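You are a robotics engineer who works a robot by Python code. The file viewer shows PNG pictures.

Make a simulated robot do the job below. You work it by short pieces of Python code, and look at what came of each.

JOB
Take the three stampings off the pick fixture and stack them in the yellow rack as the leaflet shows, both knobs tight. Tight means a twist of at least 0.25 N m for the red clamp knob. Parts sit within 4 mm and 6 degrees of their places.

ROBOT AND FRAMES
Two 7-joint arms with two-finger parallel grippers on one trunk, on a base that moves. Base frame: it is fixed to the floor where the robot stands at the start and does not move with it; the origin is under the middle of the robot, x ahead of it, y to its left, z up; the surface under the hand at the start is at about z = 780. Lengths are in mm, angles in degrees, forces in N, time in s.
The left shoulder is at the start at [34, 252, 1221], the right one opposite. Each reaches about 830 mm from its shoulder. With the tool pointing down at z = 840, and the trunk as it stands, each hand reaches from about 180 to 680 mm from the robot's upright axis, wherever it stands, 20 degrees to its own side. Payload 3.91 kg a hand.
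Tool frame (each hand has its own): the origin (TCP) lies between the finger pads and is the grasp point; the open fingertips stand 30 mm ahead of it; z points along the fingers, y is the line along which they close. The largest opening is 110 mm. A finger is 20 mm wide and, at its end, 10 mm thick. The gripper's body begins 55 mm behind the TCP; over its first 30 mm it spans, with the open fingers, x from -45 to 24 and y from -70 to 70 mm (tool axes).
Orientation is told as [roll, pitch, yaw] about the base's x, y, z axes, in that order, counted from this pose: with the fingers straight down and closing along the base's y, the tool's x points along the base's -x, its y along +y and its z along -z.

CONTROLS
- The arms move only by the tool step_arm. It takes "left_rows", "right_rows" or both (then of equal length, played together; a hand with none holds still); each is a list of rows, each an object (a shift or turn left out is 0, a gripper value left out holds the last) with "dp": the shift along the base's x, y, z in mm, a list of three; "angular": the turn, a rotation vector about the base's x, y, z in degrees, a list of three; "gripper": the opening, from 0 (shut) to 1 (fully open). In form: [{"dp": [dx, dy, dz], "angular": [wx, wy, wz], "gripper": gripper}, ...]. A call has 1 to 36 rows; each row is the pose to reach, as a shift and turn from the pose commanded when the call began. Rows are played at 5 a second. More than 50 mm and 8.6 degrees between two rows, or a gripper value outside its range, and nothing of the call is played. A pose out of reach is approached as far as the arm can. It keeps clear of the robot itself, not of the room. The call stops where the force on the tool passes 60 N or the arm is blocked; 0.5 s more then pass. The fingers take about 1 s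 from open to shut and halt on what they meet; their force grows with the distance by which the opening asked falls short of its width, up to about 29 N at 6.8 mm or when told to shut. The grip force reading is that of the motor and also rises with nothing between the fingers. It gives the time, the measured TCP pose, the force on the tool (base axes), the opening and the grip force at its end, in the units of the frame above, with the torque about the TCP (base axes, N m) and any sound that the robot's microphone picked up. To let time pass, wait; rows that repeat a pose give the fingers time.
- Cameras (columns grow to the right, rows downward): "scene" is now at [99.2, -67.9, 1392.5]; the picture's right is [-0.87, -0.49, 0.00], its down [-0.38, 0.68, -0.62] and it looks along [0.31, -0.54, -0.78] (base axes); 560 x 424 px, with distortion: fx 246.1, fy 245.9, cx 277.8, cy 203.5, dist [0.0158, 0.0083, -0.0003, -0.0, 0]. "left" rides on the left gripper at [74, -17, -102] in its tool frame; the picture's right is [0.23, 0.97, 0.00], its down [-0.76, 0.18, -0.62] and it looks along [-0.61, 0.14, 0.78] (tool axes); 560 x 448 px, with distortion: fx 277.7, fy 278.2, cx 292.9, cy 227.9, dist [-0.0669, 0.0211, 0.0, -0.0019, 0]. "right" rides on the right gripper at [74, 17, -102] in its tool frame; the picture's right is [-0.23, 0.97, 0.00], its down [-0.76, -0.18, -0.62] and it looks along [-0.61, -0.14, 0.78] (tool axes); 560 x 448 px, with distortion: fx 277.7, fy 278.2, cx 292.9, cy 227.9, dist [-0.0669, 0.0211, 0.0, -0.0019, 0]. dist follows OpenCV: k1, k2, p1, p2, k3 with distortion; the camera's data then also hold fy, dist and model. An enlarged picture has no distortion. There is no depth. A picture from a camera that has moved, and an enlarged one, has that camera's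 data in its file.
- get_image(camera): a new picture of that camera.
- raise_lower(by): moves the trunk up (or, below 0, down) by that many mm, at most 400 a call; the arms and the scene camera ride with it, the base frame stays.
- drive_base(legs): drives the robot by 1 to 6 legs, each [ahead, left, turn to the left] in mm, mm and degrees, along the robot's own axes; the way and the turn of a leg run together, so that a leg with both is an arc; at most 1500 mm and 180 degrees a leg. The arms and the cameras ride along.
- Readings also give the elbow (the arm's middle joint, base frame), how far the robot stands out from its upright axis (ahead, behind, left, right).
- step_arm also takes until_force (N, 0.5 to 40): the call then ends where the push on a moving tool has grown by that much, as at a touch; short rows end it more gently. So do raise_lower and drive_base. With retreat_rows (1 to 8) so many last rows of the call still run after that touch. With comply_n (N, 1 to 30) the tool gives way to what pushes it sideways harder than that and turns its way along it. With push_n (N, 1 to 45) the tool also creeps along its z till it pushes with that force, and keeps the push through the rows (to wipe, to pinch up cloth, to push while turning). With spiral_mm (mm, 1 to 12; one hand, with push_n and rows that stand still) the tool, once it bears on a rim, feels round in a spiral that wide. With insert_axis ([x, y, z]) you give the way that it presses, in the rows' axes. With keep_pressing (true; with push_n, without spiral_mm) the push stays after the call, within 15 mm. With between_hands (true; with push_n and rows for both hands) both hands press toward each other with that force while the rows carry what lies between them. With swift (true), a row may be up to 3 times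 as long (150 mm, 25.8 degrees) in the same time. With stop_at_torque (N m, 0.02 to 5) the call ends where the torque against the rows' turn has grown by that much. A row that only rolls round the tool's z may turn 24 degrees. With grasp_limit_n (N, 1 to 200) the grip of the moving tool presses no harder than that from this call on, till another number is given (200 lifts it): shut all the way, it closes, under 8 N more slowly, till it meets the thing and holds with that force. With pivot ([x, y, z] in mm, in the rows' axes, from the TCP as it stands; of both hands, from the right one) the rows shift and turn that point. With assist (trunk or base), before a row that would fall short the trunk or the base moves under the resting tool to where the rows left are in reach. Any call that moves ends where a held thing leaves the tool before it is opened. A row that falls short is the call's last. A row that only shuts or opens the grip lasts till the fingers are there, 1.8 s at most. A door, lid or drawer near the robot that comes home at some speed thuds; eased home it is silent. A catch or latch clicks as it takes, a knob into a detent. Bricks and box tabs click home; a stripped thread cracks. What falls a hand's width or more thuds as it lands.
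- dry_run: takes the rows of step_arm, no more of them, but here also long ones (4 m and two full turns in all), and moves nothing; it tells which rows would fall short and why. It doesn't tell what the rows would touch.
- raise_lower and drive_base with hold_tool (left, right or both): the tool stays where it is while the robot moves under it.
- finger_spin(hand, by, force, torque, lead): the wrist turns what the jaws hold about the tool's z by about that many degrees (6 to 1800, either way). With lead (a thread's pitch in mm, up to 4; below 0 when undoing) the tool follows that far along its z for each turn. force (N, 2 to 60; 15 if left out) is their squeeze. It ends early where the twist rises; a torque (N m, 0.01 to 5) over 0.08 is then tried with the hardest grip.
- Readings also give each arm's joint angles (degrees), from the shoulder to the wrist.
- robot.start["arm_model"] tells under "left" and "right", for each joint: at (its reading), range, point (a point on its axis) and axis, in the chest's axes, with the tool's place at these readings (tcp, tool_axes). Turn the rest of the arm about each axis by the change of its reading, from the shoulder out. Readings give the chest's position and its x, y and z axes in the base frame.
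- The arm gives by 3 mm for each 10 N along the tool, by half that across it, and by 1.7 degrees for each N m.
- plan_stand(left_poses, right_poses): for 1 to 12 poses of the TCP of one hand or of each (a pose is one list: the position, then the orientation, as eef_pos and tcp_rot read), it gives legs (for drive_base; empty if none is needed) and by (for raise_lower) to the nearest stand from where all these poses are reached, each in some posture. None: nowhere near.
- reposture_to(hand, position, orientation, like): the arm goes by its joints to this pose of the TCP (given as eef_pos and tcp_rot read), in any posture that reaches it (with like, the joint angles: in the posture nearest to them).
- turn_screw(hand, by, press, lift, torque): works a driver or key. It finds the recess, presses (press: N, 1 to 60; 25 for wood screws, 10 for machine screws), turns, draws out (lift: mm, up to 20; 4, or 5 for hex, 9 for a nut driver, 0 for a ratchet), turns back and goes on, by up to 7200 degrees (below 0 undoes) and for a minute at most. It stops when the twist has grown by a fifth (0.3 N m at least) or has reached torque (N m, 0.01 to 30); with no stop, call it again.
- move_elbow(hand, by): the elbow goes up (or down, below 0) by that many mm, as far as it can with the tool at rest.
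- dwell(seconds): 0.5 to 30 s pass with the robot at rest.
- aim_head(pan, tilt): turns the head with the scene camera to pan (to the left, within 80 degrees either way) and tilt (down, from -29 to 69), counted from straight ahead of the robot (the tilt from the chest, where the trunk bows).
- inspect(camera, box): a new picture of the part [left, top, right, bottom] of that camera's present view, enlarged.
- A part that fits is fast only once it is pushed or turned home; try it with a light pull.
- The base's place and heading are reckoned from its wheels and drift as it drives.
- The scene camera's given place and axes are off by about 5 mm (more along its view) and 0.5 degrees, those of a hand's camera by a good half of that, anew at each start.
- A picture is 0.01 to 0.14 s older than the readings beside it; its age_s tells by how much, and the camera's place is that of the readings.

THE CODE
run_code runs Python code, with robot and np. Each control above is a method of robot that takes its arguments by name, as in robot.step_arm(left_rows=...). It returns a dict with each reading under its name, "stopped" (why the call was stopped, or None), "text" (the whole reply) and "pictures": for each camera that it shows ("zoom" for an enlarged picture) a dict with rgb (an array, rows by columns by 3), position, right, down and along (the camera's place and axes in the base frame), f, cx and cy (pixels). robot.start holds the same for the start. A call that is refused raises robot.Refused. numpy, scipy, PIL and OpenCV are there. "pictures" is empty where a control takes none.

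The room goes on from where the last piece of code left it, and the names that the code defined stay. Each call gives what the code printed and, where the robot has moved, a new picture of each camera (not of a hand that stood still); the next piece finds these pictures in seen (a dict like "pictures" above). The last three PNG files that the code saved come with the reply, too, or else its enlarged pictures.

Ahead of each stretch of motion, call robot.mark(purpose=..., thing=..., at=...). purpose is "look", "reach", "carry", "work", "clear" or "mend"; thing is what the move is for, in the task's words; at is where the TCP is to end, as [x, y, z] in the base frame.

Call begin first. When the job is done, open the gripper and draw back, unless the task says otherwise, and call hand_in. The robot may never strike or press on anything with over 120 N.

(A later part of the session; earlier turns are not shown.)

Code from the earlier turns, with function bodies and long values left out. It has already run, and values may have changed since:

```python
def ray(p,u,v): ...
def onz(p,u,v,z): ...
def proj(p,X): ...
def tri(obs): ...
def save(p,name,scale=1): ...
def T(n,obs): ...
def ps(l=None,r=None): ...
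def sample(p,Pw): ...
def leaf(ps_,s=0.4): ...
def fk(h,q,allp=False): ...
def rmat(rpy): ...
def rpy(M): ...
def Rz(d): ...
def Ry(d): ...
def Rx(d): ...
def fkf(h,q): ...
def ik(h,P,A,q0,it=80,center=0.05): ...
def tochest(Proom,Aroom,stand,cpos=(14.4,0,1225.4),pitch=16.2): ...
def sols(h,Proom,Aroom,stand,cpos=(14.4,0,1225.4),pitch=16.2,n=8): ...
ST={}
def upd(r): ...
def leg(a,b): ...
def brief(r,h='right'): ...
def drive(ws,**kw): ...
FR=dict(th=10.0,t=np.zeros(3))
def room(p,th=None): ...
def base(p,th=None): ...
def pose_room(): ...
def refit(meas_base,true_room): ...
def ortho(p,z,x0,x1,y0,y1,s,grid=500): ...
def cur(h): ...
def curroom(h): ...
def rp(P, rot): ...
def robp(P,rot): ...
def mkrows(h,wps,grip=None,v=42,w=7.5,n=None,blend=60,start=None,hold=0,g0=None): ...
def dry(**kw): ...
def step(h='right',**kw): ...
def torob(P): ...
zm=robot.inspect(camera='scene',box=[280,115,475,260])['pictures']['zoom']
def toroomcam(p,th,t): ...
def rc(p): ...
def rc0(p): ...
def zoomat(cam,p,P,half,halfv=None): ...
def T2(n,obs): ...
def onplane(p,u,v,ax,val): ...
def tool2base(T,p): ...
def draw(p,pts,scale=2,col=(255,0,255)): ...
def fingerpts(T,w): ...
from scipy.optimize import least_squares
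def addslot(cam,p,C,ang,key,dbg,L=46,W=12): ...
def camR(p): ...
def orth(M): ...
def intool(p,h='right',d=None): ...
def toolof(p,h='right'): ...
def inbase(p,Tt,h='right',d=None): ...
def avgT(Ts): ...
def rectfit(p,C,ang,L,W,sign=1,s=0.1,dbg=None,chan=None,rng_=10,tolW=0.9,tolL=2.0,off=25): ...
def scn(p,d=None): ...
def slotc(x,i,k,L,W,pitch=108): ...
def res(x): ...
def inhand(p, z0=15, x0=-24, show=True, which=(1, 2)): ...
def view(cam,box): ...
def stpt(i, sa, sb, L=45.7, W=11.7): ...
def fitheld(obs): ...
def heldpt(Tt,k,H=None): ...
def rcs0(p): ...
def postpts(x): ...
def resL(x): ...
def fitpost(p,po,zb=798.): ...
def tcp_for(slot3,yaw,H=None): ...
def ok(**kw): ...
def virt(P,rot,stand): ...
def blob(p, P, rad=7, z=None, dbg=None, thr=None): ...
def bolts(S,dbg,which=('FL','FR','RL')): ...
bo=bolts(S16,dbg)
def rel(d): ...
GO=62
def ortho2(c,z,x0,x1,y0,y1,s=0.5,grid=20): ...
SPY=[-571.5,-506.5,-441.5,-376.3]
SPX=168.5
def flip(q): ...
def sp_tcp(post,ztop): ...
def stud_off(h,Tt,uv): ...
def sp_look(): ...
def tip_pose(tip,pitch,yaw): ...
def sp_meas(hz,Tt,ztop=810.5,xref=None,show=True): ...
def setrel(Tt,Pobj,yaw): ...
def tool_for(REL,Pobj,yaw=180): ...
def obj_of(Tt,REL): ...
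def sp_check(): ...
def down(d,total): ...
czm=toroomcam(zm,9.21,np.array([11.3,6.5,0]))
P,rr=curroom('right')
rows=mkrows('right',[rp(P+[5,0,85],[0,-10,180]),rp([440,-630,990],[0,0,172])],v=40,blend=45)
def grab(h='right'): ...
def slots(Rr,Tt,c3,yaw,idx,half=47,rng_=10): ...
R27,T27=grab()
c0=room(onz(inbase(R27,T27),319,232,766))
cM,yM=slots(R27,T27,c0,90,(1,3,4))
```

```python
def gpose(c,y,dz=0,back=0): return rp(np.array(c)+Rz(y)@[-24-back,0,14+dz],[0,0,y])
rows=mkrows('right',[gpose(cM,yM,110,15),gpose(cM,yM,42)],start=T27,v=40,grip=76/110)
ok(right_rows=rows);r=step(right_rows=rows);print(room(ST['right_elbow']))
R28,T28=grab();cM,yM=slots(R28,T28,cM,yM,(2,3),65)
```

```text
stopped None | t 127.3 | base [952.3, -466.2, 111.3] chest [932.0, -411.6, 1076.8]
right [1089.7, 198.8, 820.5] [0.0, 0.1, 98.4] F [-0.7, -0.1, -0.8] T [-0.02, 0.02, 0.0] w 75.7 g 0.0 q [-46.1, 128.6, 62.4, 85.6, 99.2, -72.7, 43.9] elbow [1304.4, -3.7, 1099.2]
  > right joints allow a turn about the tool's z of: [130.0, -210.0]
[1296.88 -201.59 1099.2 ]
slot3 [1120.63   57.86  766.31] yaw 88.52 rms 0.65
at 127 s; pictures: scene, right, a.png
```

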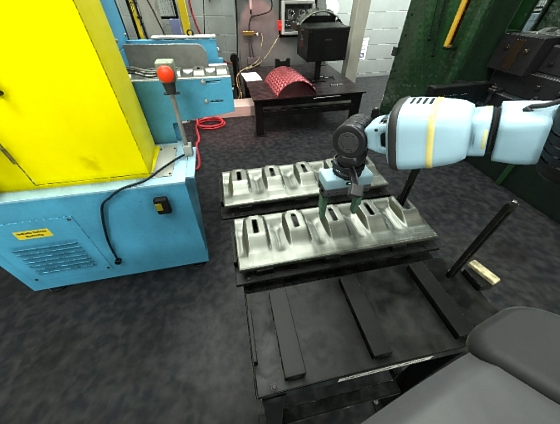

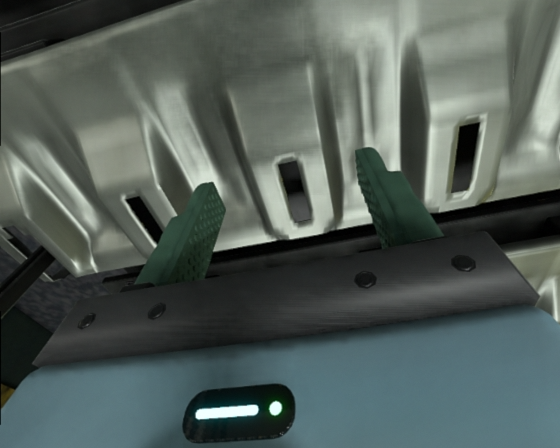

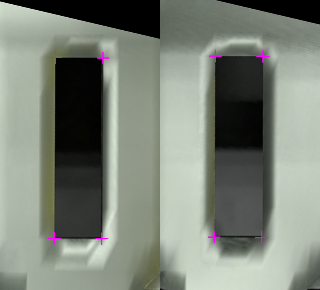

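```python
def pick_stamping(c,y,Tt,name):
    rows=mkrows('right',[gpose(c,y,20),gpose(c,y)],start=Tt,v=14,blend=8);ok(right_rows=rows)
    r=step(right_rows=rows,until_force=6)
    if r['stopped']: return False
    r=step(right_rows=[dict(gripper=0)])
    if not 50<r['right_width']<58: return False
    robot.mark(purpose='carry',thing=name,at=list(base([441,-596,880])))
    r=step(right_rows=[dict(dp=[0,0,z]) for z in(2,6,12,19,24,26)],until_force=25)
    return not r['stopped']
print(pick_stamping(cM,88.6,T28,'second stamping'))
k1=view('right',[200,130,400,290]);k1b=view('right',[450,130,560,240]);k1c=view('right',[70,210,170,290])
save(np.hstack([k1['rgb'],k1b['rgb'],k1c['rgb']]),'a.png')
```

```text
stopped None | t 129.4 | base [952.3, -466.2, 111.3] chest [932.0, -411.6, 1076.8]
right [1089.8, 199.2, 781.5] [0.1, 0.1, 98.4] F [-0.4, 0.8, 1.0] T [0.0, 0.01, -0.01] w 75.7 g 0.0 q [-50.0, 130.1, 60.9, 83.7, 98.2, -68.0, 43.7] elbow [1297.6, 0.6, 1085.2]
  > right joints allow a turn about the tool's z of: [130.0, -210.0]
stopped None | t 130.4 | base [952.3, -466.2, 111.3] chest [932.0, -411.6, 1076.8]
right [1090.0, 199.3, 781.4] [0.0, 0.1, 98.4] F [0.7, 0.1, -0.4] T [0.04, 0.03, 0.0] w 53.6 g 28.6 q [-50.0, 130.1, 60.9, 83.7, 98.2, -68.0, 43.7] elbow [1297.6, 0.6, 1085.2]
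  > right joints allow a turn about the tool's z of: [130.0, -210.0]
stopped None | t 132.1 | base [952.3, -466.2, 111.3] chest [931.8, -411.3, 1076.2]
right [1087.6, 197.6, 806.1] [0.0, 0.1, 98.4] F [0.6, 0.7, -7.2] T [0.02, 0.0, 0.01] w 53.6 g 28.6 q [-46.9, 129.3, 61.0, 85.2, 99.1, -70.6, 44.1] elbow [1301.6, -3.6, 1096.5]
  > right joints allow a turn about the tool's z of: [130.0, -210.0]
True
at 132 s; pictures: scene, right, a.png
```

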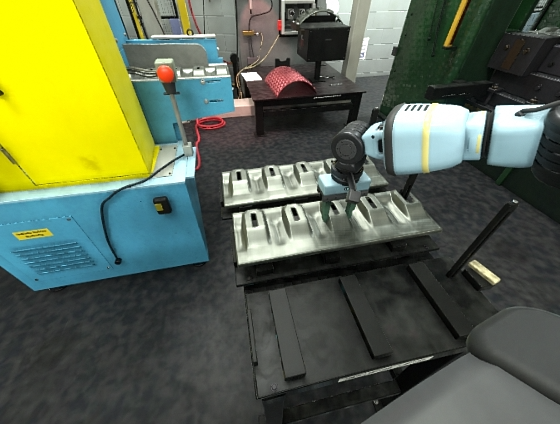

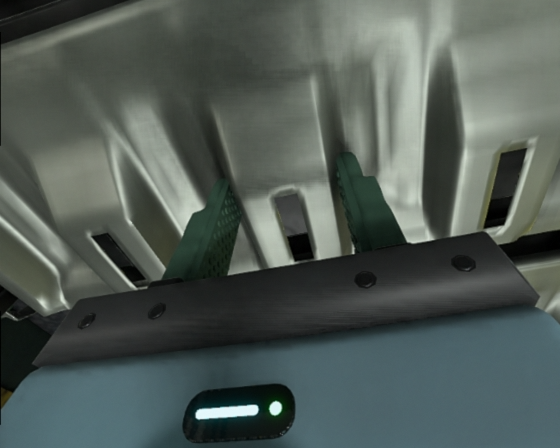

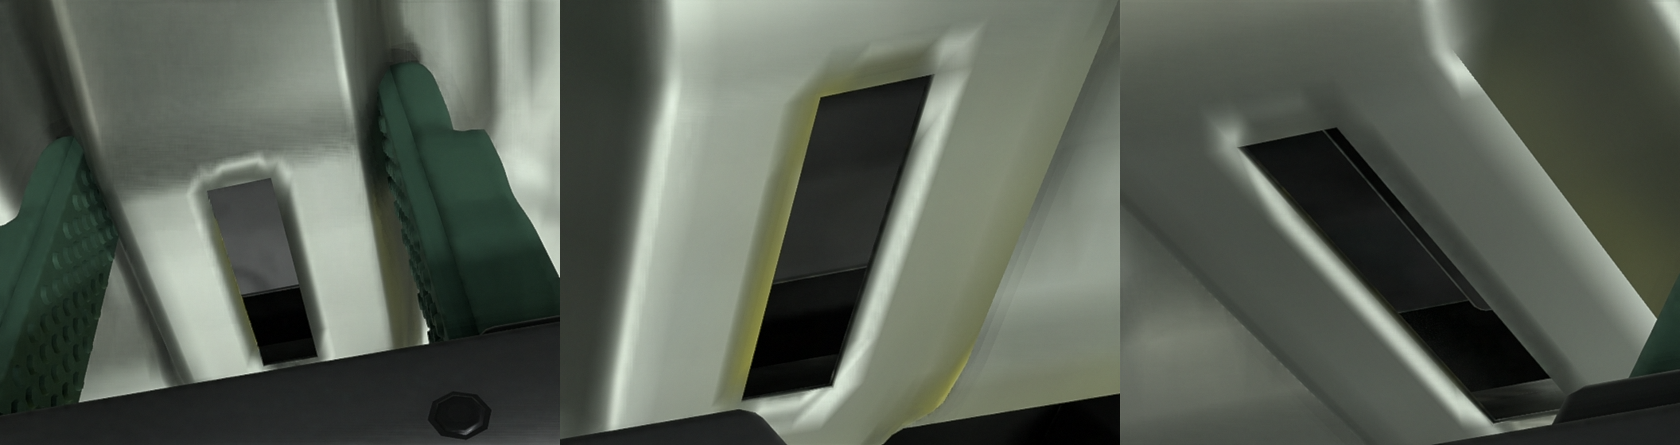

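```python
HELD=fitheld([(k1c,(1239-1120,148),(4,-1,-1)),(k1c,(1337-1120,128),(4,-1,1)),(k1,(208,190),(3,-1,-1)),(k1,(271,178),(3,-1,1)),(k1,(318,357),(3,1,1)),(k1,(264,366),(3,1,-1)),
 (k1b,(821-560,97),(2,-1,-1)),(k1b,(934-560,74),(2,-1,1)),(k1b,(833-560,386),(2,1,1)),(k1b,(742-560,401),(2,1,-1))])
P,rr=curroom('right');y=rr[2];b=Rz(y)@[-1,0,0]
rows=mkrows('right',[rp(P+58*b+[0,0,40],[0,0,y]),rp(np.r_[(P+60*b)[:2],1008],[0,0,y]),robp([390,-425,1008],[0,0,-3])],v=30,blend=18)
print(len(rows));ok(right_rows=rows)
r=step(right_rows=rows)
```

```text
held [ 22.2    0.25 -14.76  -0.14  -0.39  -0.09] rms 0.47710571681587194
15
stopped None | t 135.5 | base [952.3, -466.2, 111.3] chest [932.5, -411.6, 1076.7]
right [1208.4, 51.9, 1008.0] [0.3, -0.4, 108.8] F [-0.7, 0.1, -7.2] T [-0.01, -0.01, 0.04] w 53.6 g 29.0 q [-14.7, 97.5, 67.7, 118.1, 104.6, -105.3, 39.2] elbow [1444.1, -129.5, 1105.9]
  > right joints allow a turn about the tool's z of: [130.0, -210.0]
at 135 s; pictures: scene, right
```

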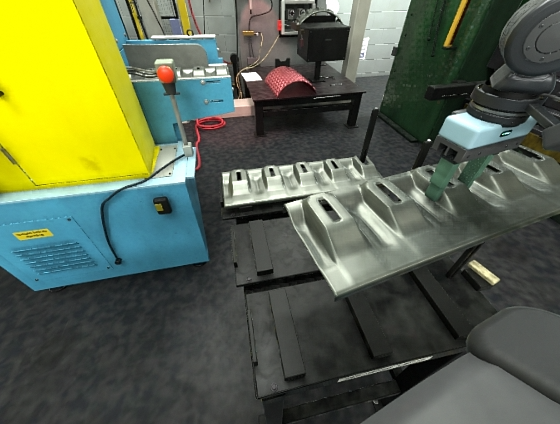

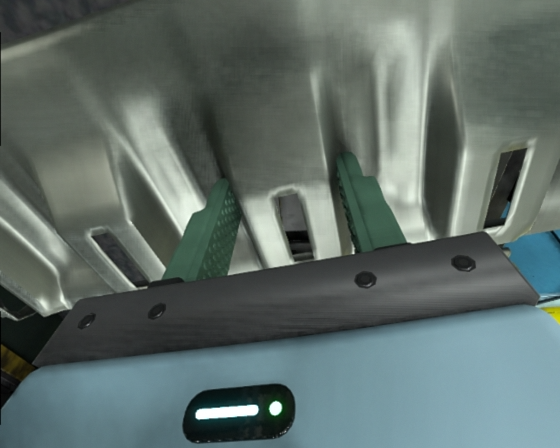

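```python
r=drive([(875,-790,141),(837,-970,180)])
r=upd(robot.aim_head(pan=-30,tilt=45))
S29=robot.get_image(camera='scene')['pictures']['scene'];R29,T29=grab()
p5=zoomat('scene',S29,base([417,-812,880]),47);save(p5,'b.png',2)
q3=zoomat('scene',S29,heldpt(T29,[0,162,0]),60);save(q3,'c.png',2)
```

```text
[[-170.9, 98.3, 39.58], [-24.7, 185.9, 39.0]]
stopped None | t 139.9 | base [988.1, -840.6, -169.7] chest [927.1, -846.4, 1077.6]
left [710.4, -1296.8, 1060.9] [0.0, 0.1, 130.7] F [-0.3, -0.5, -0.4] T [0.04, -0.02, -0.01] w 109.9 g 0.1 q [156.0, 82.0, -90.5, 121.9, 113.0, -115.1, -14.8] elbow [953.8, -1428.8, 1111.1]
right [523.9, -487.7, 1007.0] [0.1, -0.3, -172.4] F [0.2, -0.4, -7.6] T [0.03, -0.03, 0.0] w 53.6 g 29.4 q [-14.7, 97.6, 67.7, 118.1, 104.7, -105.3, 39.3] elbow [749.7, -294.2, 1109.2]
room [ 841.66 -971.8  -179.58]
at 141 s; pictures: scene, right, left, b.png, c.png
```

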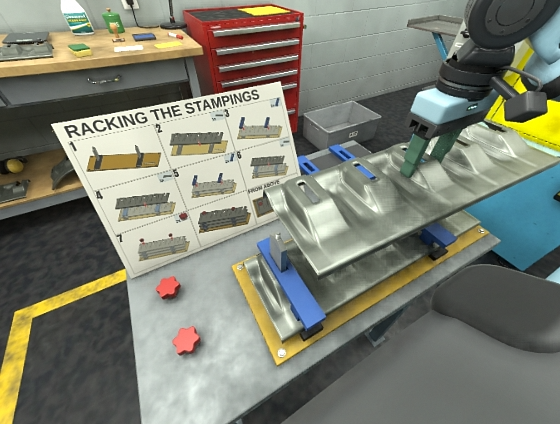

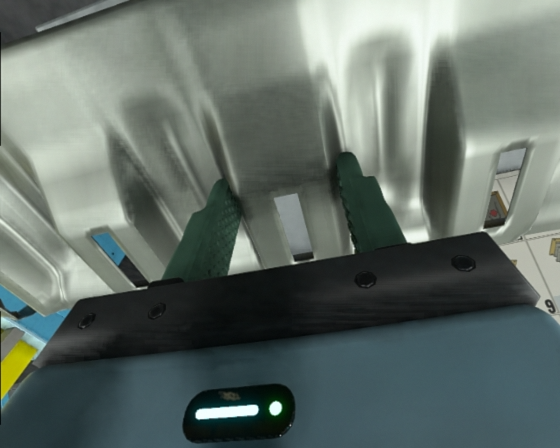

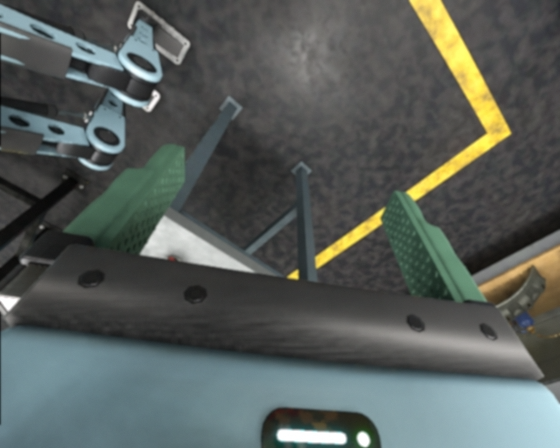

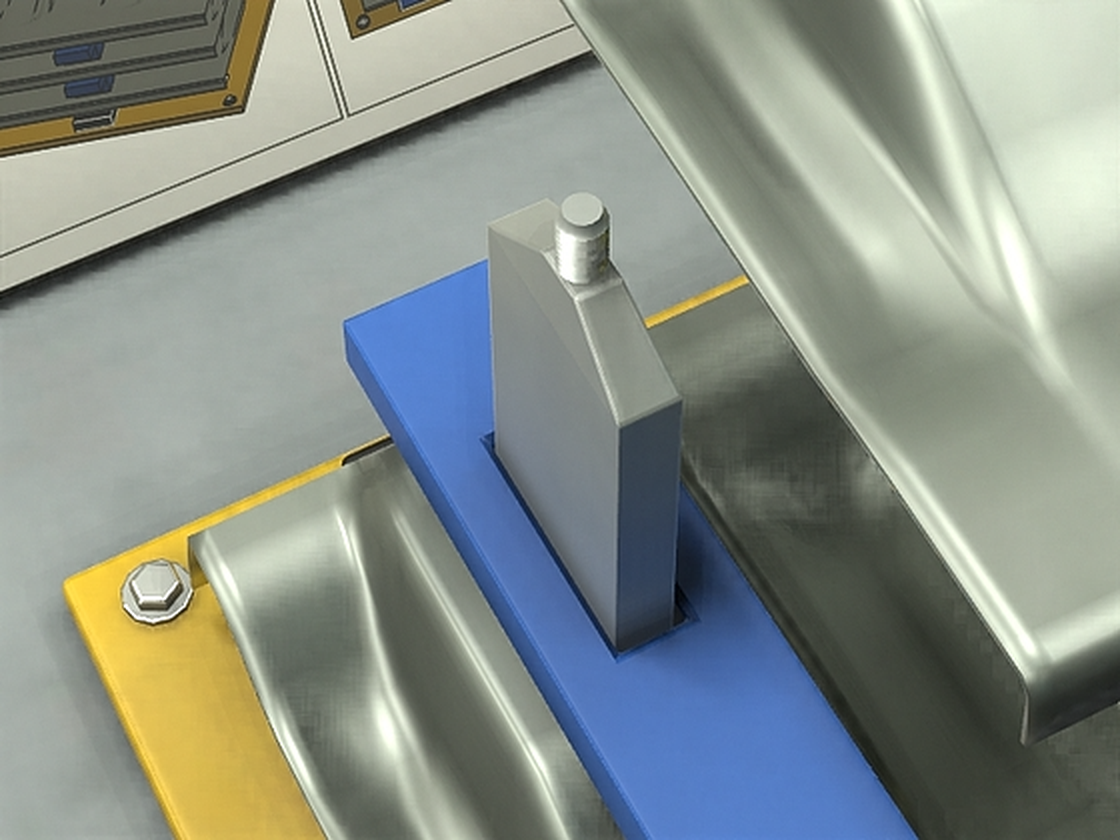

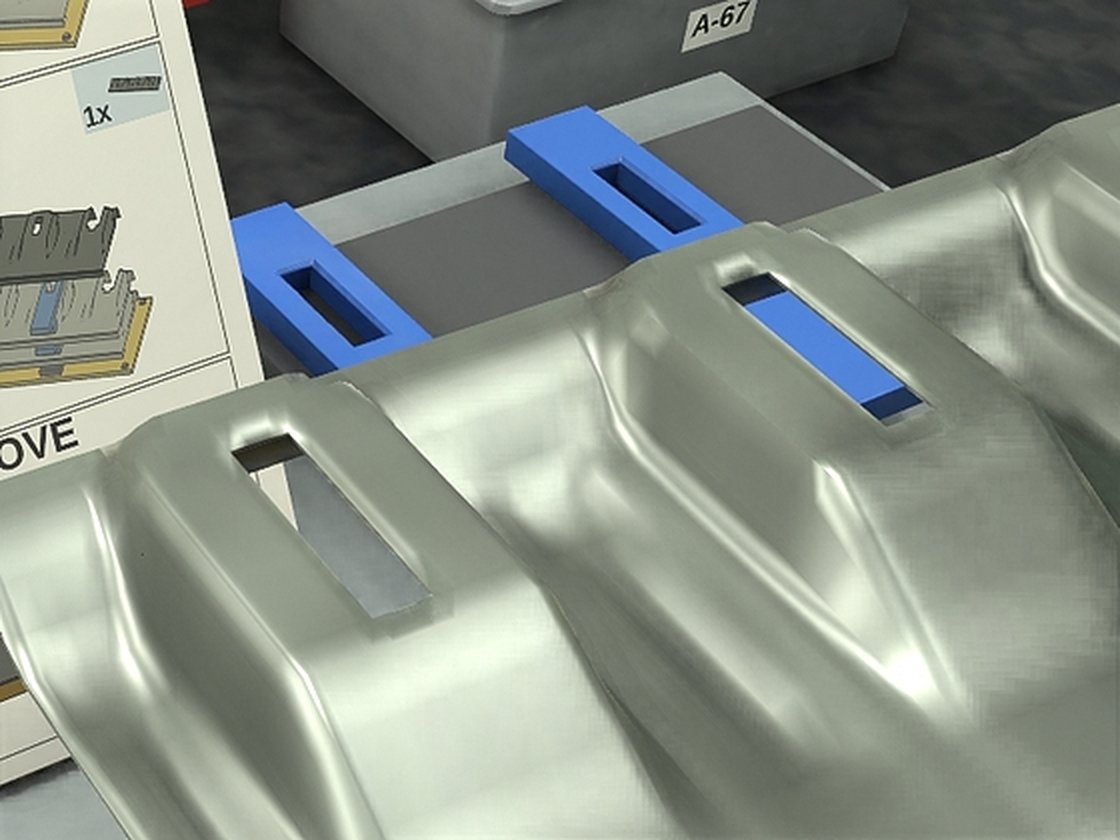

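```python
FRK2=dict(th=FR['th'],t=FR['t'].copy())
def rk2(p): return toroomcam(scn(p),FRK2['th'],FRK2['t'])
p5old_stud=None
LMS={k:onz(rk2(bo[k][0]),*bo[k][1],788) for k in('FL','FR')};print(LMS)
def register(S,Tt,p5,po,q3,cal):
    dbg=[];m={}
    for k in('FL','FR'):
        P=base(LMS[k]);z=zoomat('scene',S,P,47);m[k]=room(blob(scn(z),P,dbg=dbg))
    save(np.hstack(dbg),'a.png')
    a=lambda d:np.degrees(np.arctan2(-(d['FR']-d['FL'])[0],(d['FR']-d['FL'])[1]))
    yaw=a(m)-a(LMS);print(m,'yaw %.2f'%yaw)
    c=rc(scn(p5));pp=postpts([0,0,798,yaw,41.7,10.45,103.1,127])
    e=np.array([onz(c,uv[0]/2,uv[1]/2,pp[k][2])-pp[k] for k,uv in po.items()]);print('post',e[:,:2].round(1).tolist())
    bias=np.array([room(onz(scn(q3),uv[0]/2,uv[1]/2,heldpt(Tt,k)[2]))-room(heldpt(Tt,k)) for uv,k in cal]);print('bias',bias[:,:2].round(1).tolist())
    return e.mean(0),bias[:4].mean(0),yaw
PLs,bias,yw=register(S29,T29,p5,dict(stud=(582,210),sFL=(620,428),sFR=(681,399),sRL=(489,225),sRR=(547,198)),q3,
  [((231,452),(1,1,1)),((290,432),(1,1,-1)),((433,595),(1,-1,-1)),((374,619),(1,-1,1)),((720,288),(2,1,1)),((769,272),(2,1,-1)),((935,406),(2,-1,-1)),((885,425),(2,-1,1))])
print(PLs,bias)
```

```text
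{'FL': array([ 539.3 , -870.48,  788.  ]), 'FR': array([ 541.48, -345.83,  788.  ])}
{'FL': array([ 533.14, -869.07,  788.  ]), 'FR': array([ 538.94, -344.44,  788.  ])} yaw -0.39
post [[412.6, -808.3], [412.7, -808.4], [412.7, -808.6], [412.5, -808.0], [412.1, -808.1]]
bias [[-0.3, 2.3], [-0.3, 2.7], [-0.2, 2.4], [0.2, 2.4], [0.1, 1.9], [0.2, 2.0], [-0.3, 2.2], [-0.2, 2.2]]
[ 412.53 -808.26   -0.  ] [-0.12  2.45  0.  ]
at 141 s; pictures: a.png
```

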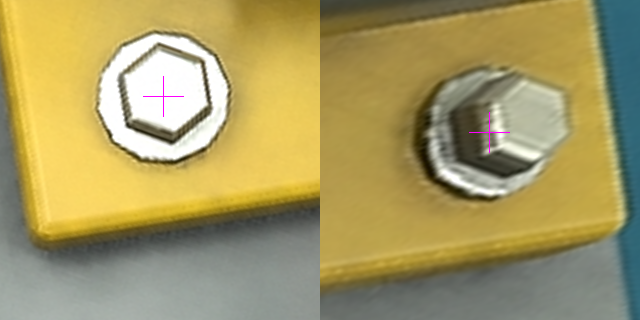

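```python
PLs_base=base(PLs)
PL=PLs-bias;refit([base(PL),base(PL+Rz(yw)@[0,324,0])],[[417,-812],[417,-488]])
rows=mkrows('right',[tcp_for([417.7,-596,975],180),tcp_for([417.7,-596,940],180)],start=T29,v=24,blend=12)
ok(right_rows=rows)
robot.mark(purpose='carry',thing='second stamping',at=list(tcp_for([417.7,-596,870],180)[0]))
r=step(right_rows=rows)
def hovercheck():
    S=robot.get_image(camera='scene')['pictures']['scene'];Rr,Tt=grab()
    print([room(heldpt(Tt,[0,108*(3-i),0])) for i in(1,4)],rpy(Rz(-FR['th'])@Tt[1]),'post by scene',room(PLs_base))
    q4=zoomat('scene',S,heldpt(Tt,[0,216,0]),47);q5=view('right',[70,210,170,290])
    save(q4,'a.png',2);save(q5,'b.png');return S,Tt,q4
S30,T30,q4=hovercheck()
```

```text
th 9.49 [11.06 21.82  0.  ] res [array([0., 0.]), array([ 0., -0.])]
stopped None | t 142.4 | base [988.2, -840.7, -169.7] chest [927.2, -846.3, 1077.6]
right [525.3, -537.9, 953.9] [0.2, 0.4, -170.4] F [-0.3, 0.1, -7.9] T [0.05, 0.0, 0.02] w 53.6 g 29.0 q [-19.6, 102.3, 62.2, 123.8, 102.3, -94.2, 45.3] elbow [725.1, -306.1, 1116.8]
  > right joints allow a turn about the tool's z of: [120.0, -210.0]
[array([ 419.33, -811.95,  938.84]), array([ 418.59, -487.95,  938.38])] [   0.22    0.4  -179.78] post by scene [ 416.86 -809.55   -0.  ]
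at 142 s; pictures: scene, right, a.png, b.png
```

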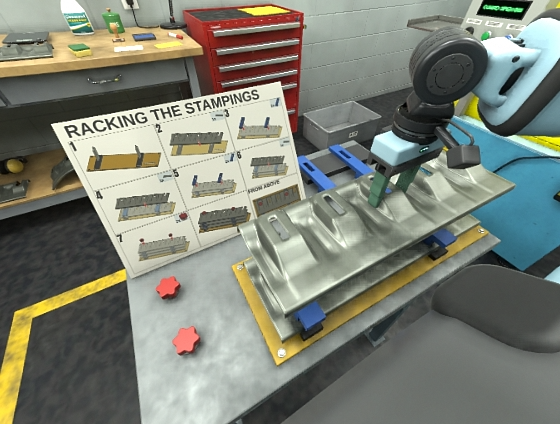

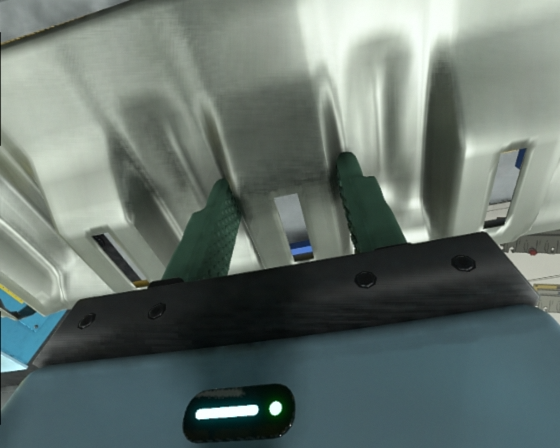

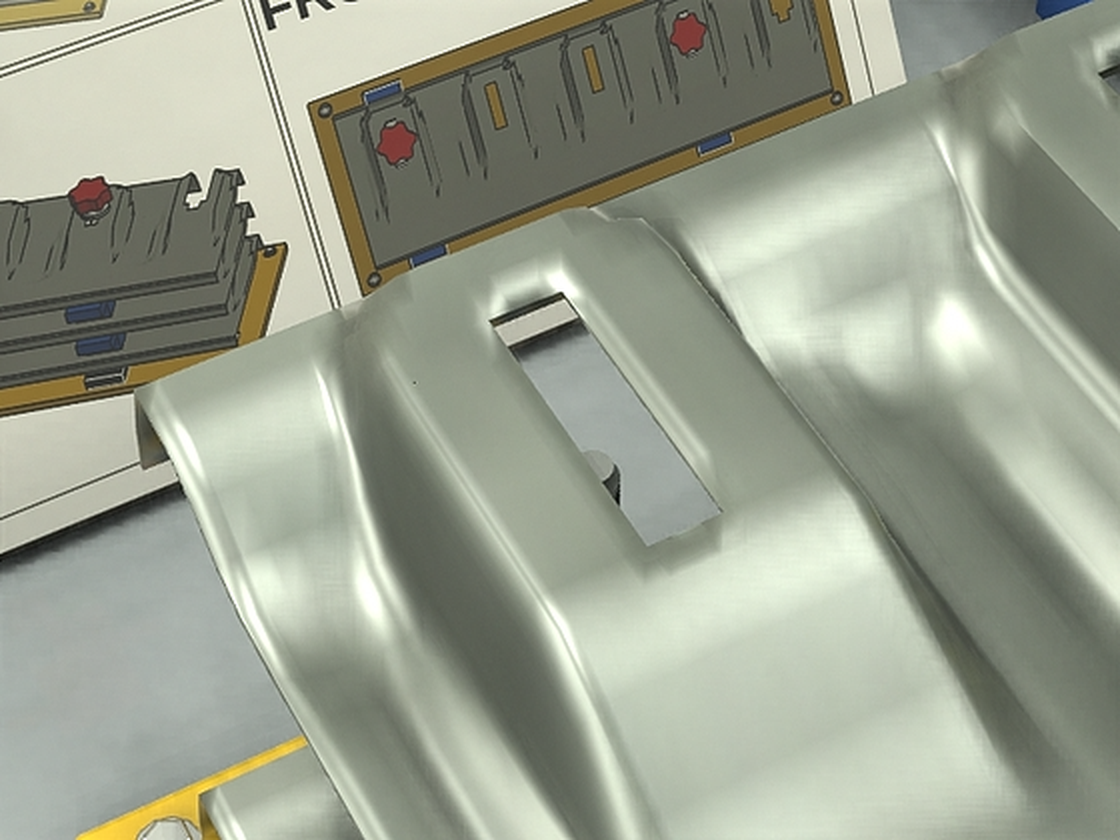

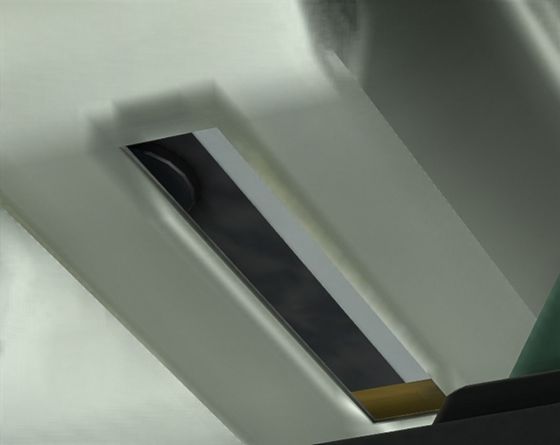

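```python
c=rc(scn(q4));zs_=room(heldpt(T30,[0,216,0]))[2]
s1=np.mean([onz(c,u/2,v/2,zs_) for u,v in[(489,321),(562,292),(722,511),(648,547)]],0);stud=onz(c,595/2,466/2,925)
print(s1,stud);d=(room(PLs_base)-s1)[:2]+[0.5,0.3];print(d)
if np.abs(d).max()<3:
    rows=down(d,zs_-869);ok(right_rows=rows)
    r=step(right_rows=rows,until_force=6);print(room(heldpt(cur('right'),[0,0,0])))
```

```text
[ 418.76 -809.02  938.84] [ 416.78 -809.14  925.  ]
[-1.4  -0.23]
stopped stopped in row 17 (right hand): the force on the tool changed by as much as was asked; the commanded pose now lies on the row's line, as far along as the tool got | t 146.3 | base [988.2, -840.7, -169.7] chest [927.3, -846.3, 1077.6]
right [523.2, -540.3, 885.9] [0.3, 0.4, -170.5] F [0.6, 1.1, -7.0] T [0.0, -0.02, -0.07] w 53.6 g 29.0 q [-25.2, 102.2, 55.9, 125.0, 94.7, -84.8, 45.8] elbow [721.0, -303.9, 1104.6]
  > right joints allow a turn about the tool's z of: [120.0, -210.0]
  > stopped in row 17 (right hand): the force on the tool changed by as much as was asked; the commanded pose now lies on the row's line, as far along as the tool got
[ 415.96 -597.65  870.98]
at 146 s; pictures: scene, right
```

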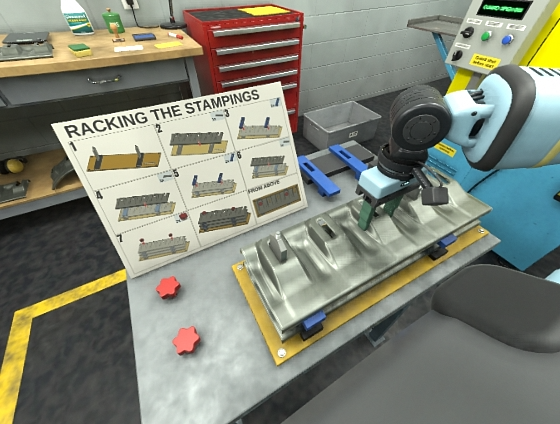

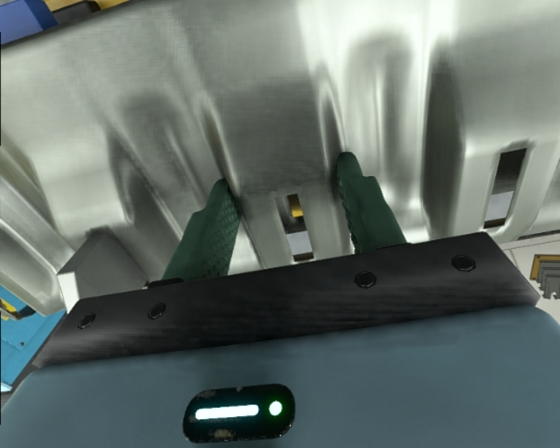

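```python
q=intool(R28)
print([onplane(q,u,v,0,24) for u,v in[(70,297),(33,368),(488,232),(540,303)]])
S31=robot.get_image(camera='scene')['pictures']['scene']
sp=view('scene',[280,132,380,207])
save(ortho2(rc(scn(sp)),810.5,90,320,-680,-380,0.3,20),'a.png')
lz=view('scene',[240,75,360,225]);save(lz,'b.png',2)
```

```text
[array([ 24.  , -55.91, -54.41]), array([ 24.  , -50.73, -74.93]), array([ 24.  ,  53.84, -56.15]), array([ 24.  ,  52.7 , -74.87])]
at 146 s; pictures: a.png, b.png
```

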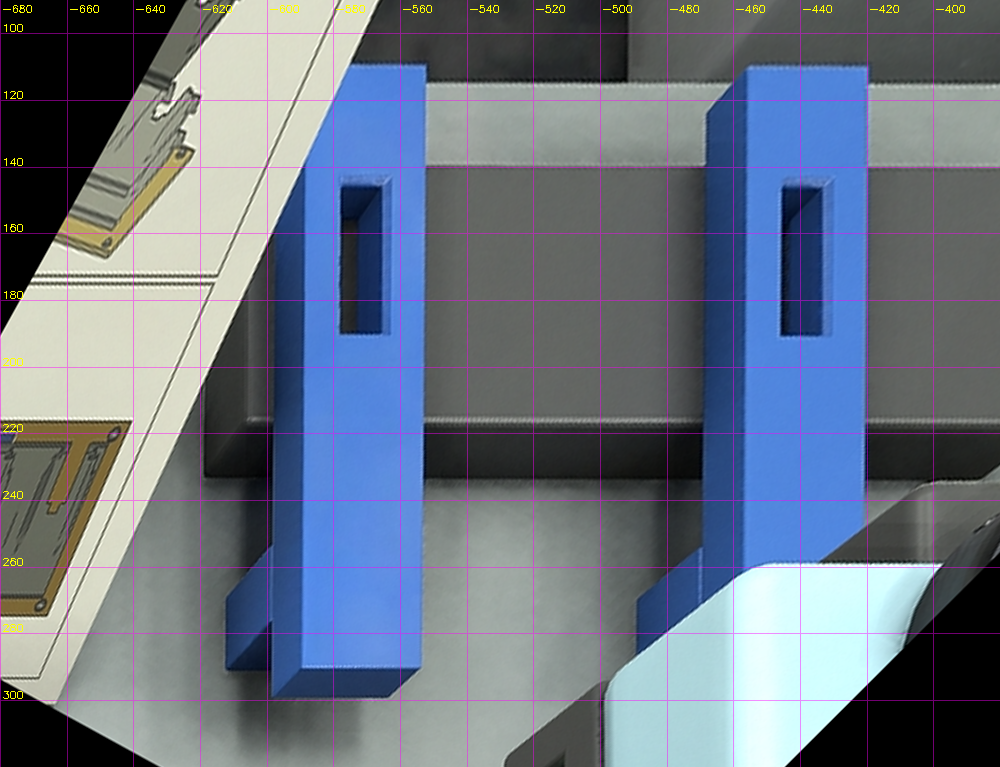

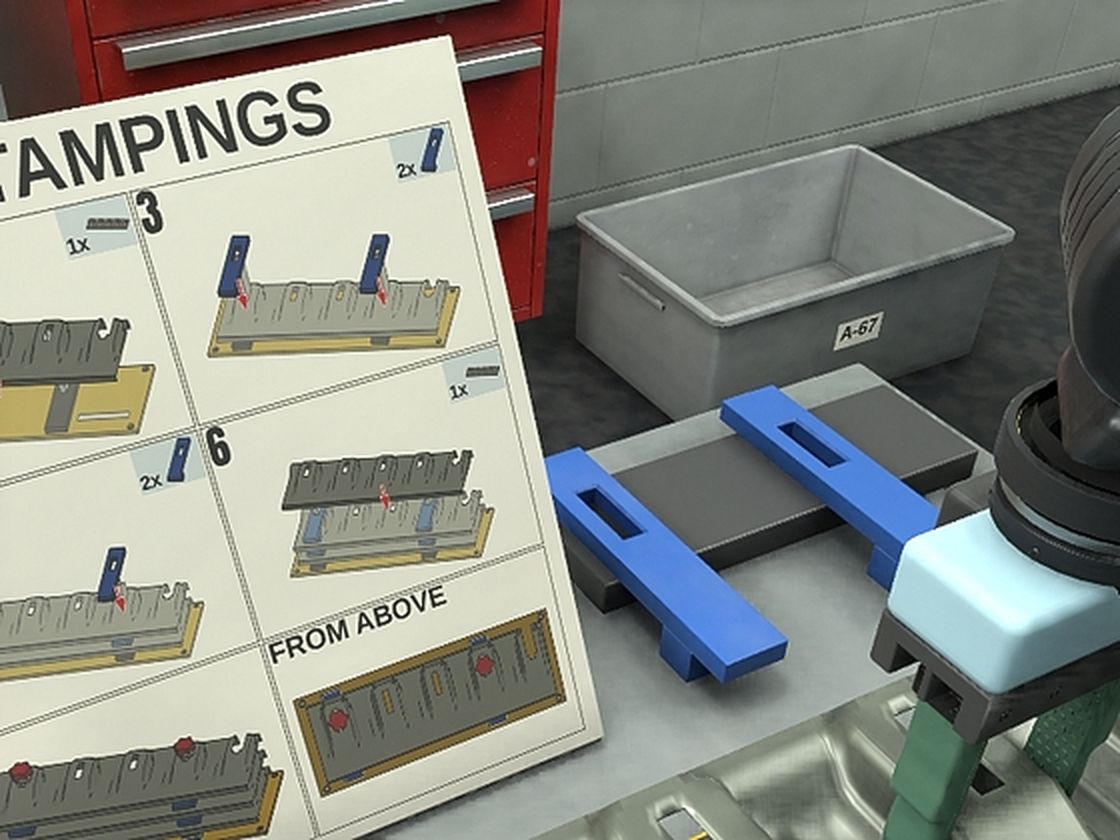

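```python
c=rc(scn(lz));print(onz(c,604/2,738/2,781),onz(c,451/2,36/2,1050))
robot.mark(purpose='clear',thing='second stamping',at=list(base([441,-596,930])))
r=step(right_rows=[dict(dp=[0,0,-1.2]),dict(dp=[0,0,-1.2],gripper=70/110),dict(dp=[0,0,-1.2],gripper=70/110)])
P,rr=curroom('right')
rows=mkrows('right',[rp([P[0],P[1],935],[0,0,180]),rp([SPX+GO+25,SPY[0]+4,915],[0,0,180]),rp([SPX+GO,SPY[0],860],[0,0,180])],v=36,blend=40)
for k,row in enumerate(rows): row['gripper']=70/110 if k<3 else 54/110
ok(right_rows=rows)
robot.mark(purpose='reach',thing='third spacer',at=list(base([SPX+GO,SPY[0],828])))
r=step(right_rows=rows)
R32,T32,hz=sp_look();sp_meas(hz,T32)
```

```text
[ 279.42 -646.05  781.  ] [ 145.86 -654.4  1050.  ]
stopped None | t 147.4 | base [988.2, -840.7, -169.7] chest [927.6, -846.6, 1077.6]
right [523.0, -540.3, 886.0] [0.3, 0.4, -170.5] F [0.8, 0.4, 0.4] T [0.03, 0.01, 0.0] w 69.8 g 0.1 q [-25.2, 102.2, 55.8, 125.0, 94.7, -84.8, 45.7] elbow [721.0, -303.9, 1104.6]
  > right joints allow a turn about the tool's z of: [120.0, -210.0]
stopped None | t 150.0 | base [988.2, -840.7, -169.7] chest [926.8, -847.8, 1078.1]
right [315.8, -545.9, 859.9] [-0.1, -0.1, -170.4] F [1.0, -0.8, 0.5] T [0.02, -0.01, 0.0] w 53.5 g 0.0 q [-41.7, 132.7, 58.1, 72.3, 107.0, -75.0, 20.5] elbow [588.6, -422.5, 1121.3]
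  > right joints allow a turn about the tool's z of: [150.0, -190.0]
[ 232.   -568.86  860.41] [   0.     -0.11 -179.87]
at 150 s; pictures: scene, right, a.png
```

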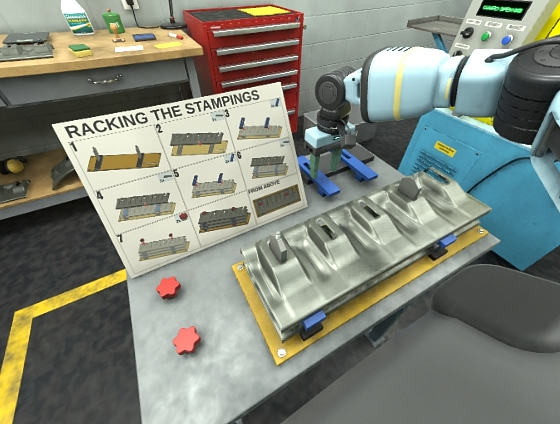

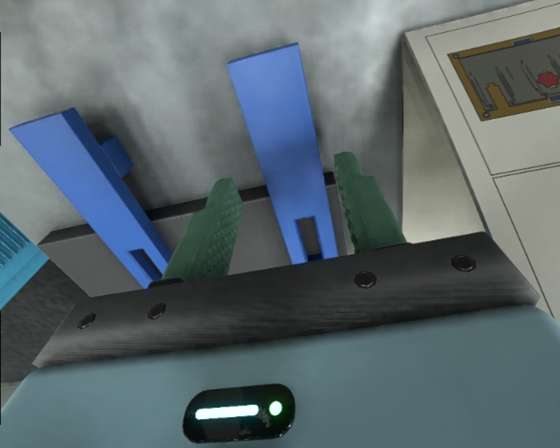

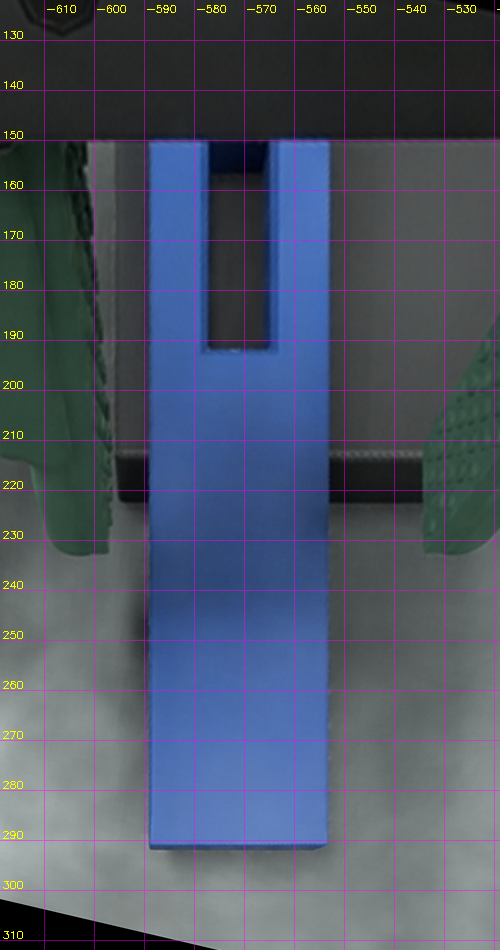

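```python
rows=mkrows('right',[rp([229.5,-571.1,828.5],[0,0,180])],start=T32,v=14)
ok(right_rows=rows);r=step(right_rows=rows)
r=step(right_rows=[dict(gripper=0)])
R33,T33,hz=sp_look();sp_meas(hz,T33)
```

```text
stopped None | t 151.2 | base [988.2, -840.7, -169.7] chest [926.7, -847.8, 1078.3]
right [312.3, -550.3, 827.7] [-0.2, -0.1, -170.5] F [0.4, -0.5, 0.1] T [-0.05, -0.03, 0.0] w 53.5 g 0.0 q [-46.1, 133.4, 59.3, 71.0, 105.4, -72.3, 20.8] elbow [580.2, -425.9, 1105.7]
  > right joints allow a turn about the tool's z of: [150.0, -190.0]
stopped None | t 152.0 | base [988.2, -840.7, -169.7] chest [926.8, -847.9, 1078.4]
right [312.4, -550.5, 827.7] [-0.2, -0.1, -170.4] F [0.1, 0.4, 0.9] T [0.01, 0.01, 0.0] w 35.5 g 29.2 q [-46.1, 133.4, 59.3, 71.1, 105.4, -72.3, 20.8] elbow [580.2, -425.9, 1105.7]
  > right joints allow a turn about the tool's z of: [150.0, -190.0]
[ 229.23 -572.32  828.26] [  -0.12   -0.02 -179.88]
at 152 s; pictures: scene, right, a.png
```

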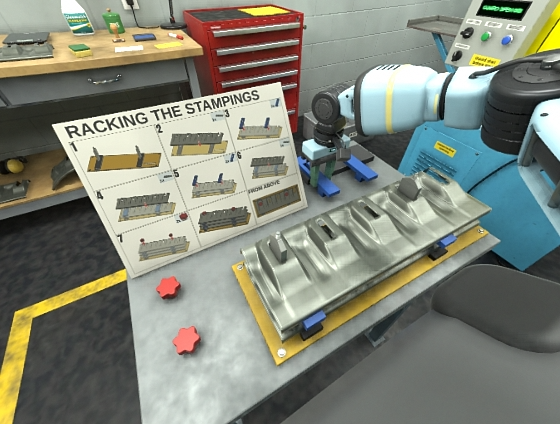

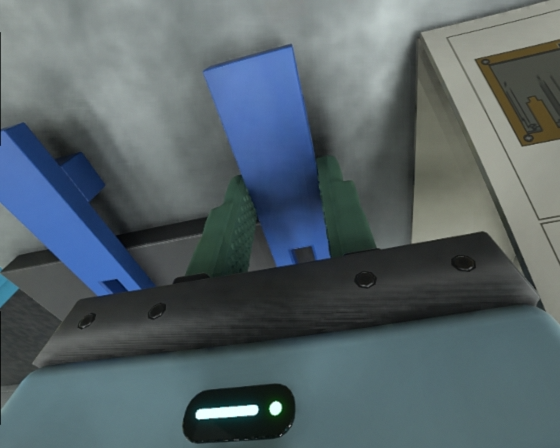

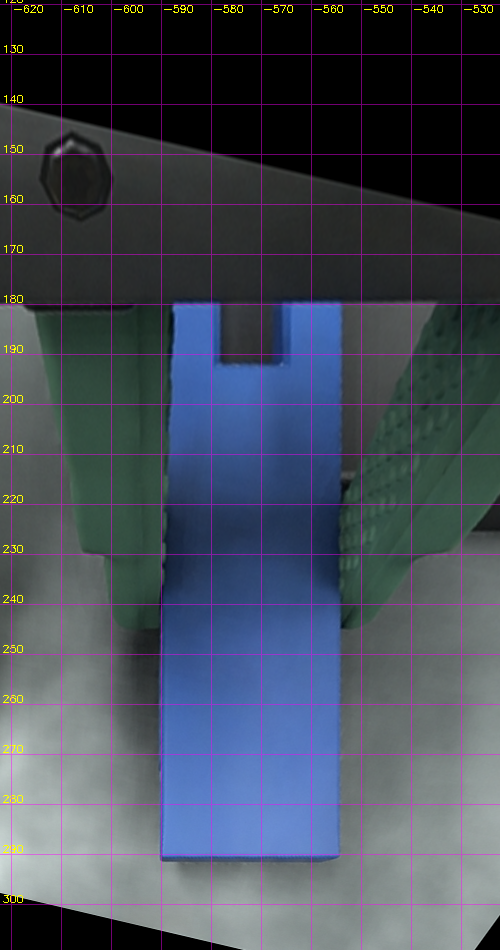

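```python
REL=setrel(T33,[168.4,-571.8,810.5],179.9)
rows=mkrows('right',[tool_for(REL,[178,-569,890]),tool_for(REL,[300,-585,968]),tool_for(REL,[417.3,-810.5,966]),tool_for(REL,[417.3,-810.5,942])],start=T33,v=40,blend=40)
print(len(rows));ok(right_rows=rows)
robot.mark(purpose='carry',thing='third spacer',at=list(tool_for(REL,[417.3,-811,883])[0]))
r=step(right_rows=rows)
S34,R34,T34,z34,h34=sp_check();save(h34,'a.png',2);save(h34,'b.png')
```

```text
15
stopped None | t 156.1 | base [988.2, -840.7, -169.7] chest [926.6, -847.8, 1077.6]
right [598.0, -745.3, 959.4] [-0.2, 0.0, -170.4] F [-0.9, -0.3, -1.2] T [-0.02, -0.01, -0.02] w 35.5 g 28.8 q [-20.9, 138.3, 66.9, 132.5, 112.6, -74.8, 83.0] elbow [609.9, -445.7, 1218.5]
  > right joints allow a turn about the tool's z of: [90.0, -260.0]
slot by arm [ 416.95 -810.9   941.87] [  0.01  -0.   179.91]
at 156 s; pictures: scene, right, a.png, b.png
```

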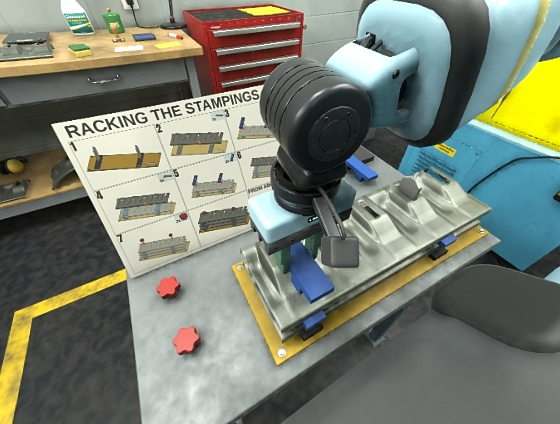

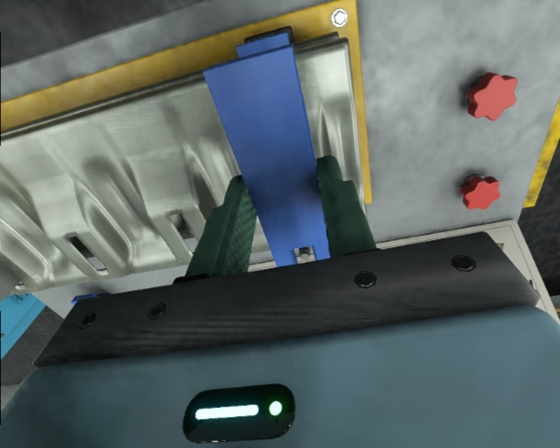

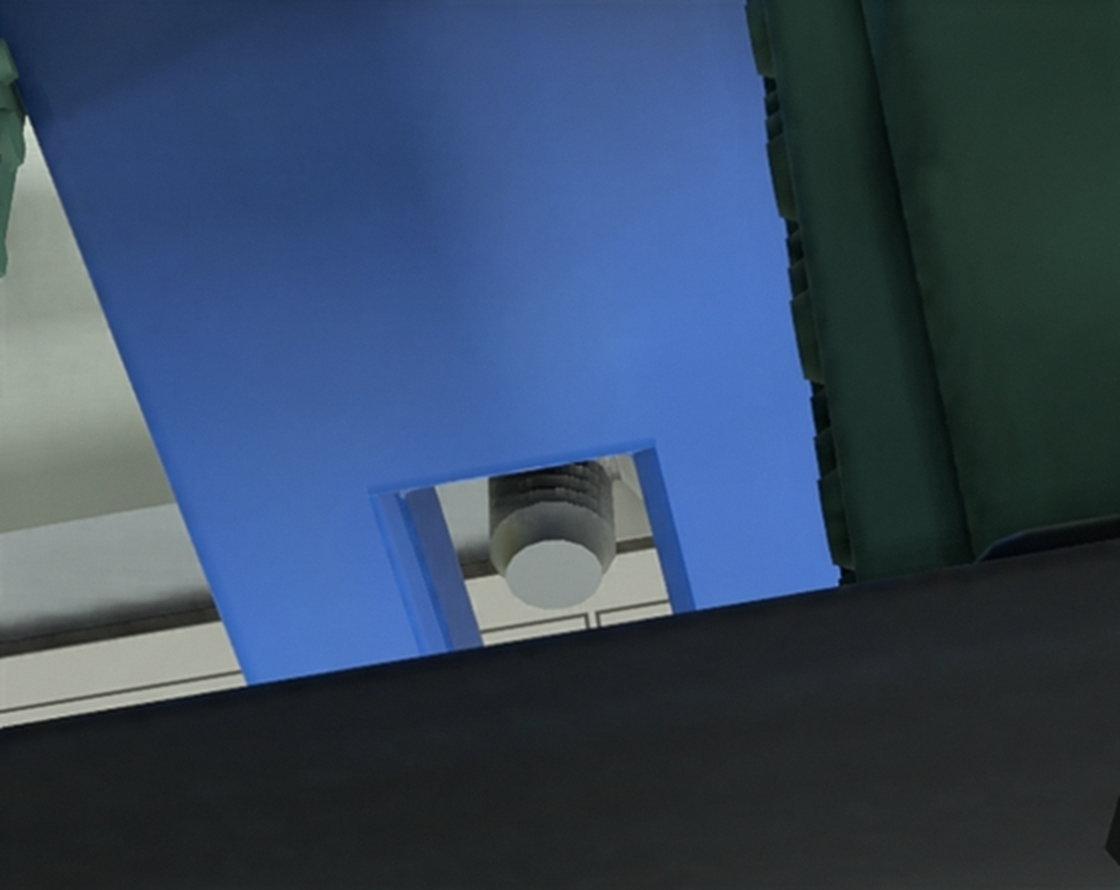

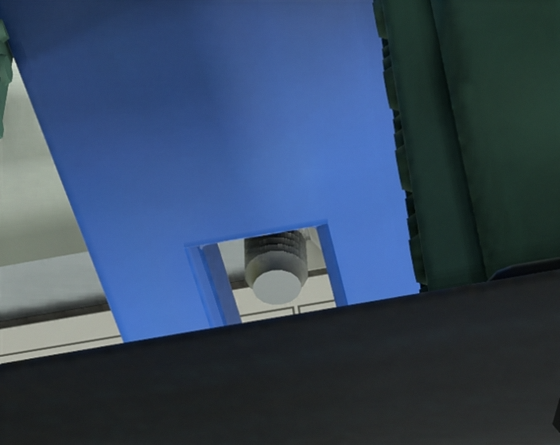

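```python
X=room(onz(inbase(h34,T34),554/2,574/2,925));c,_=obj_of(T34,REL);d=(X-c)[:2];print(X,c,d)
if np.abs(d).max()<4:
    rows=down(d+[0.2,-0.2],c[2]-883);ok(right_rows=rows)
    r=step(right_rows=rows,until_force=7);print(obj_of(cur('right'),REL))
```

```text
[ 416.07 -809.02  925.  ] [ 416.95 -810.9   941.87] [-0.89  1.89]
stopped stopped in row 8 (right hand): the force on the tool changed by as much as was asked; the commanded pose now lies on the row's line, as far along as the tool got | t 158.3 | base [988.2, -840.7, -169.7] chest [926.9, -848.0, 1077.6]
right [596.7, -742.3, 930.3] [0.0, 0.2, -170.3] F [3.3, -1.8, -1.7] T [-0.02, -0.13, 0.07] w 35.5 g 29.0 q [-23.2, 138.5, 63.5, 133.8, 107.9, -71.6, 84.0] elbow [604.5, -447.8, 1207.5]
  > right joints allow a turn about the tool's z of: [90.0, -260.0]
  > stopped in row 8 (right hand): the force on the tool changed by as much as was asked; the commanded pose now lies on the row's line, as far along as the tool got
(array([ 416.5 , -808.28,  912.31]), array([  0.12,   0.22, 179.99]))
at 158 s; pictures: scene, right
```

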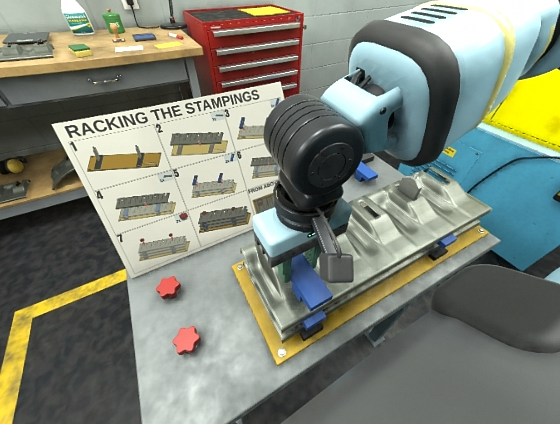

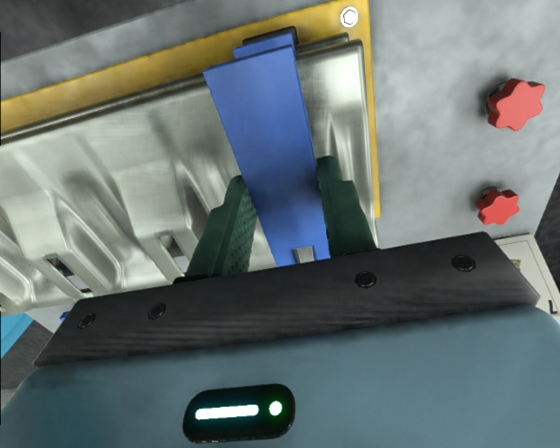

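```python
rows=[dict(dp=rel([1.3,-0.7,0]))]+down([1.3,-0.7],912.3-883);ok(right_rows=rows)
r=step(right_rows=rows,until_force=7);print(obj_of(cur('right'),REL))
```

```text
stopped stopped in row 11 (right hand): the force on the tool changed by as much as was asked; the commanded pose now lies on the row's line, as far along as the tool got | t 161.2 | base [988.2, -840.7, -169.7] chest [926.7, -847.9, 1077.6]
right [595.9, -743.6, 901.5] [-0.2, -0.1, -170.4] F [-0.8, 0.4, 0.4] T [0.04, -0.01, 0.05] w 35.5 g 28.8 q [-25.6, 139.9, 60.5, 134.6, 103.0, -68.4, 86.4] elbow [596.9, -453.5, 1197.7]
  > right joints allow a turn about the tool's z of: [90.0, -260.0]
  > stopped in row 11 (right hand): the force on the tool changed by as much as was asked; the commanded pose now lies on the row's line, as far along as the tool got
(array([ 415.4 , -809.26,  883.83]), array([ -0.08,  -0.08, 179.89]))
at 161 s; pictures: scene, right
```

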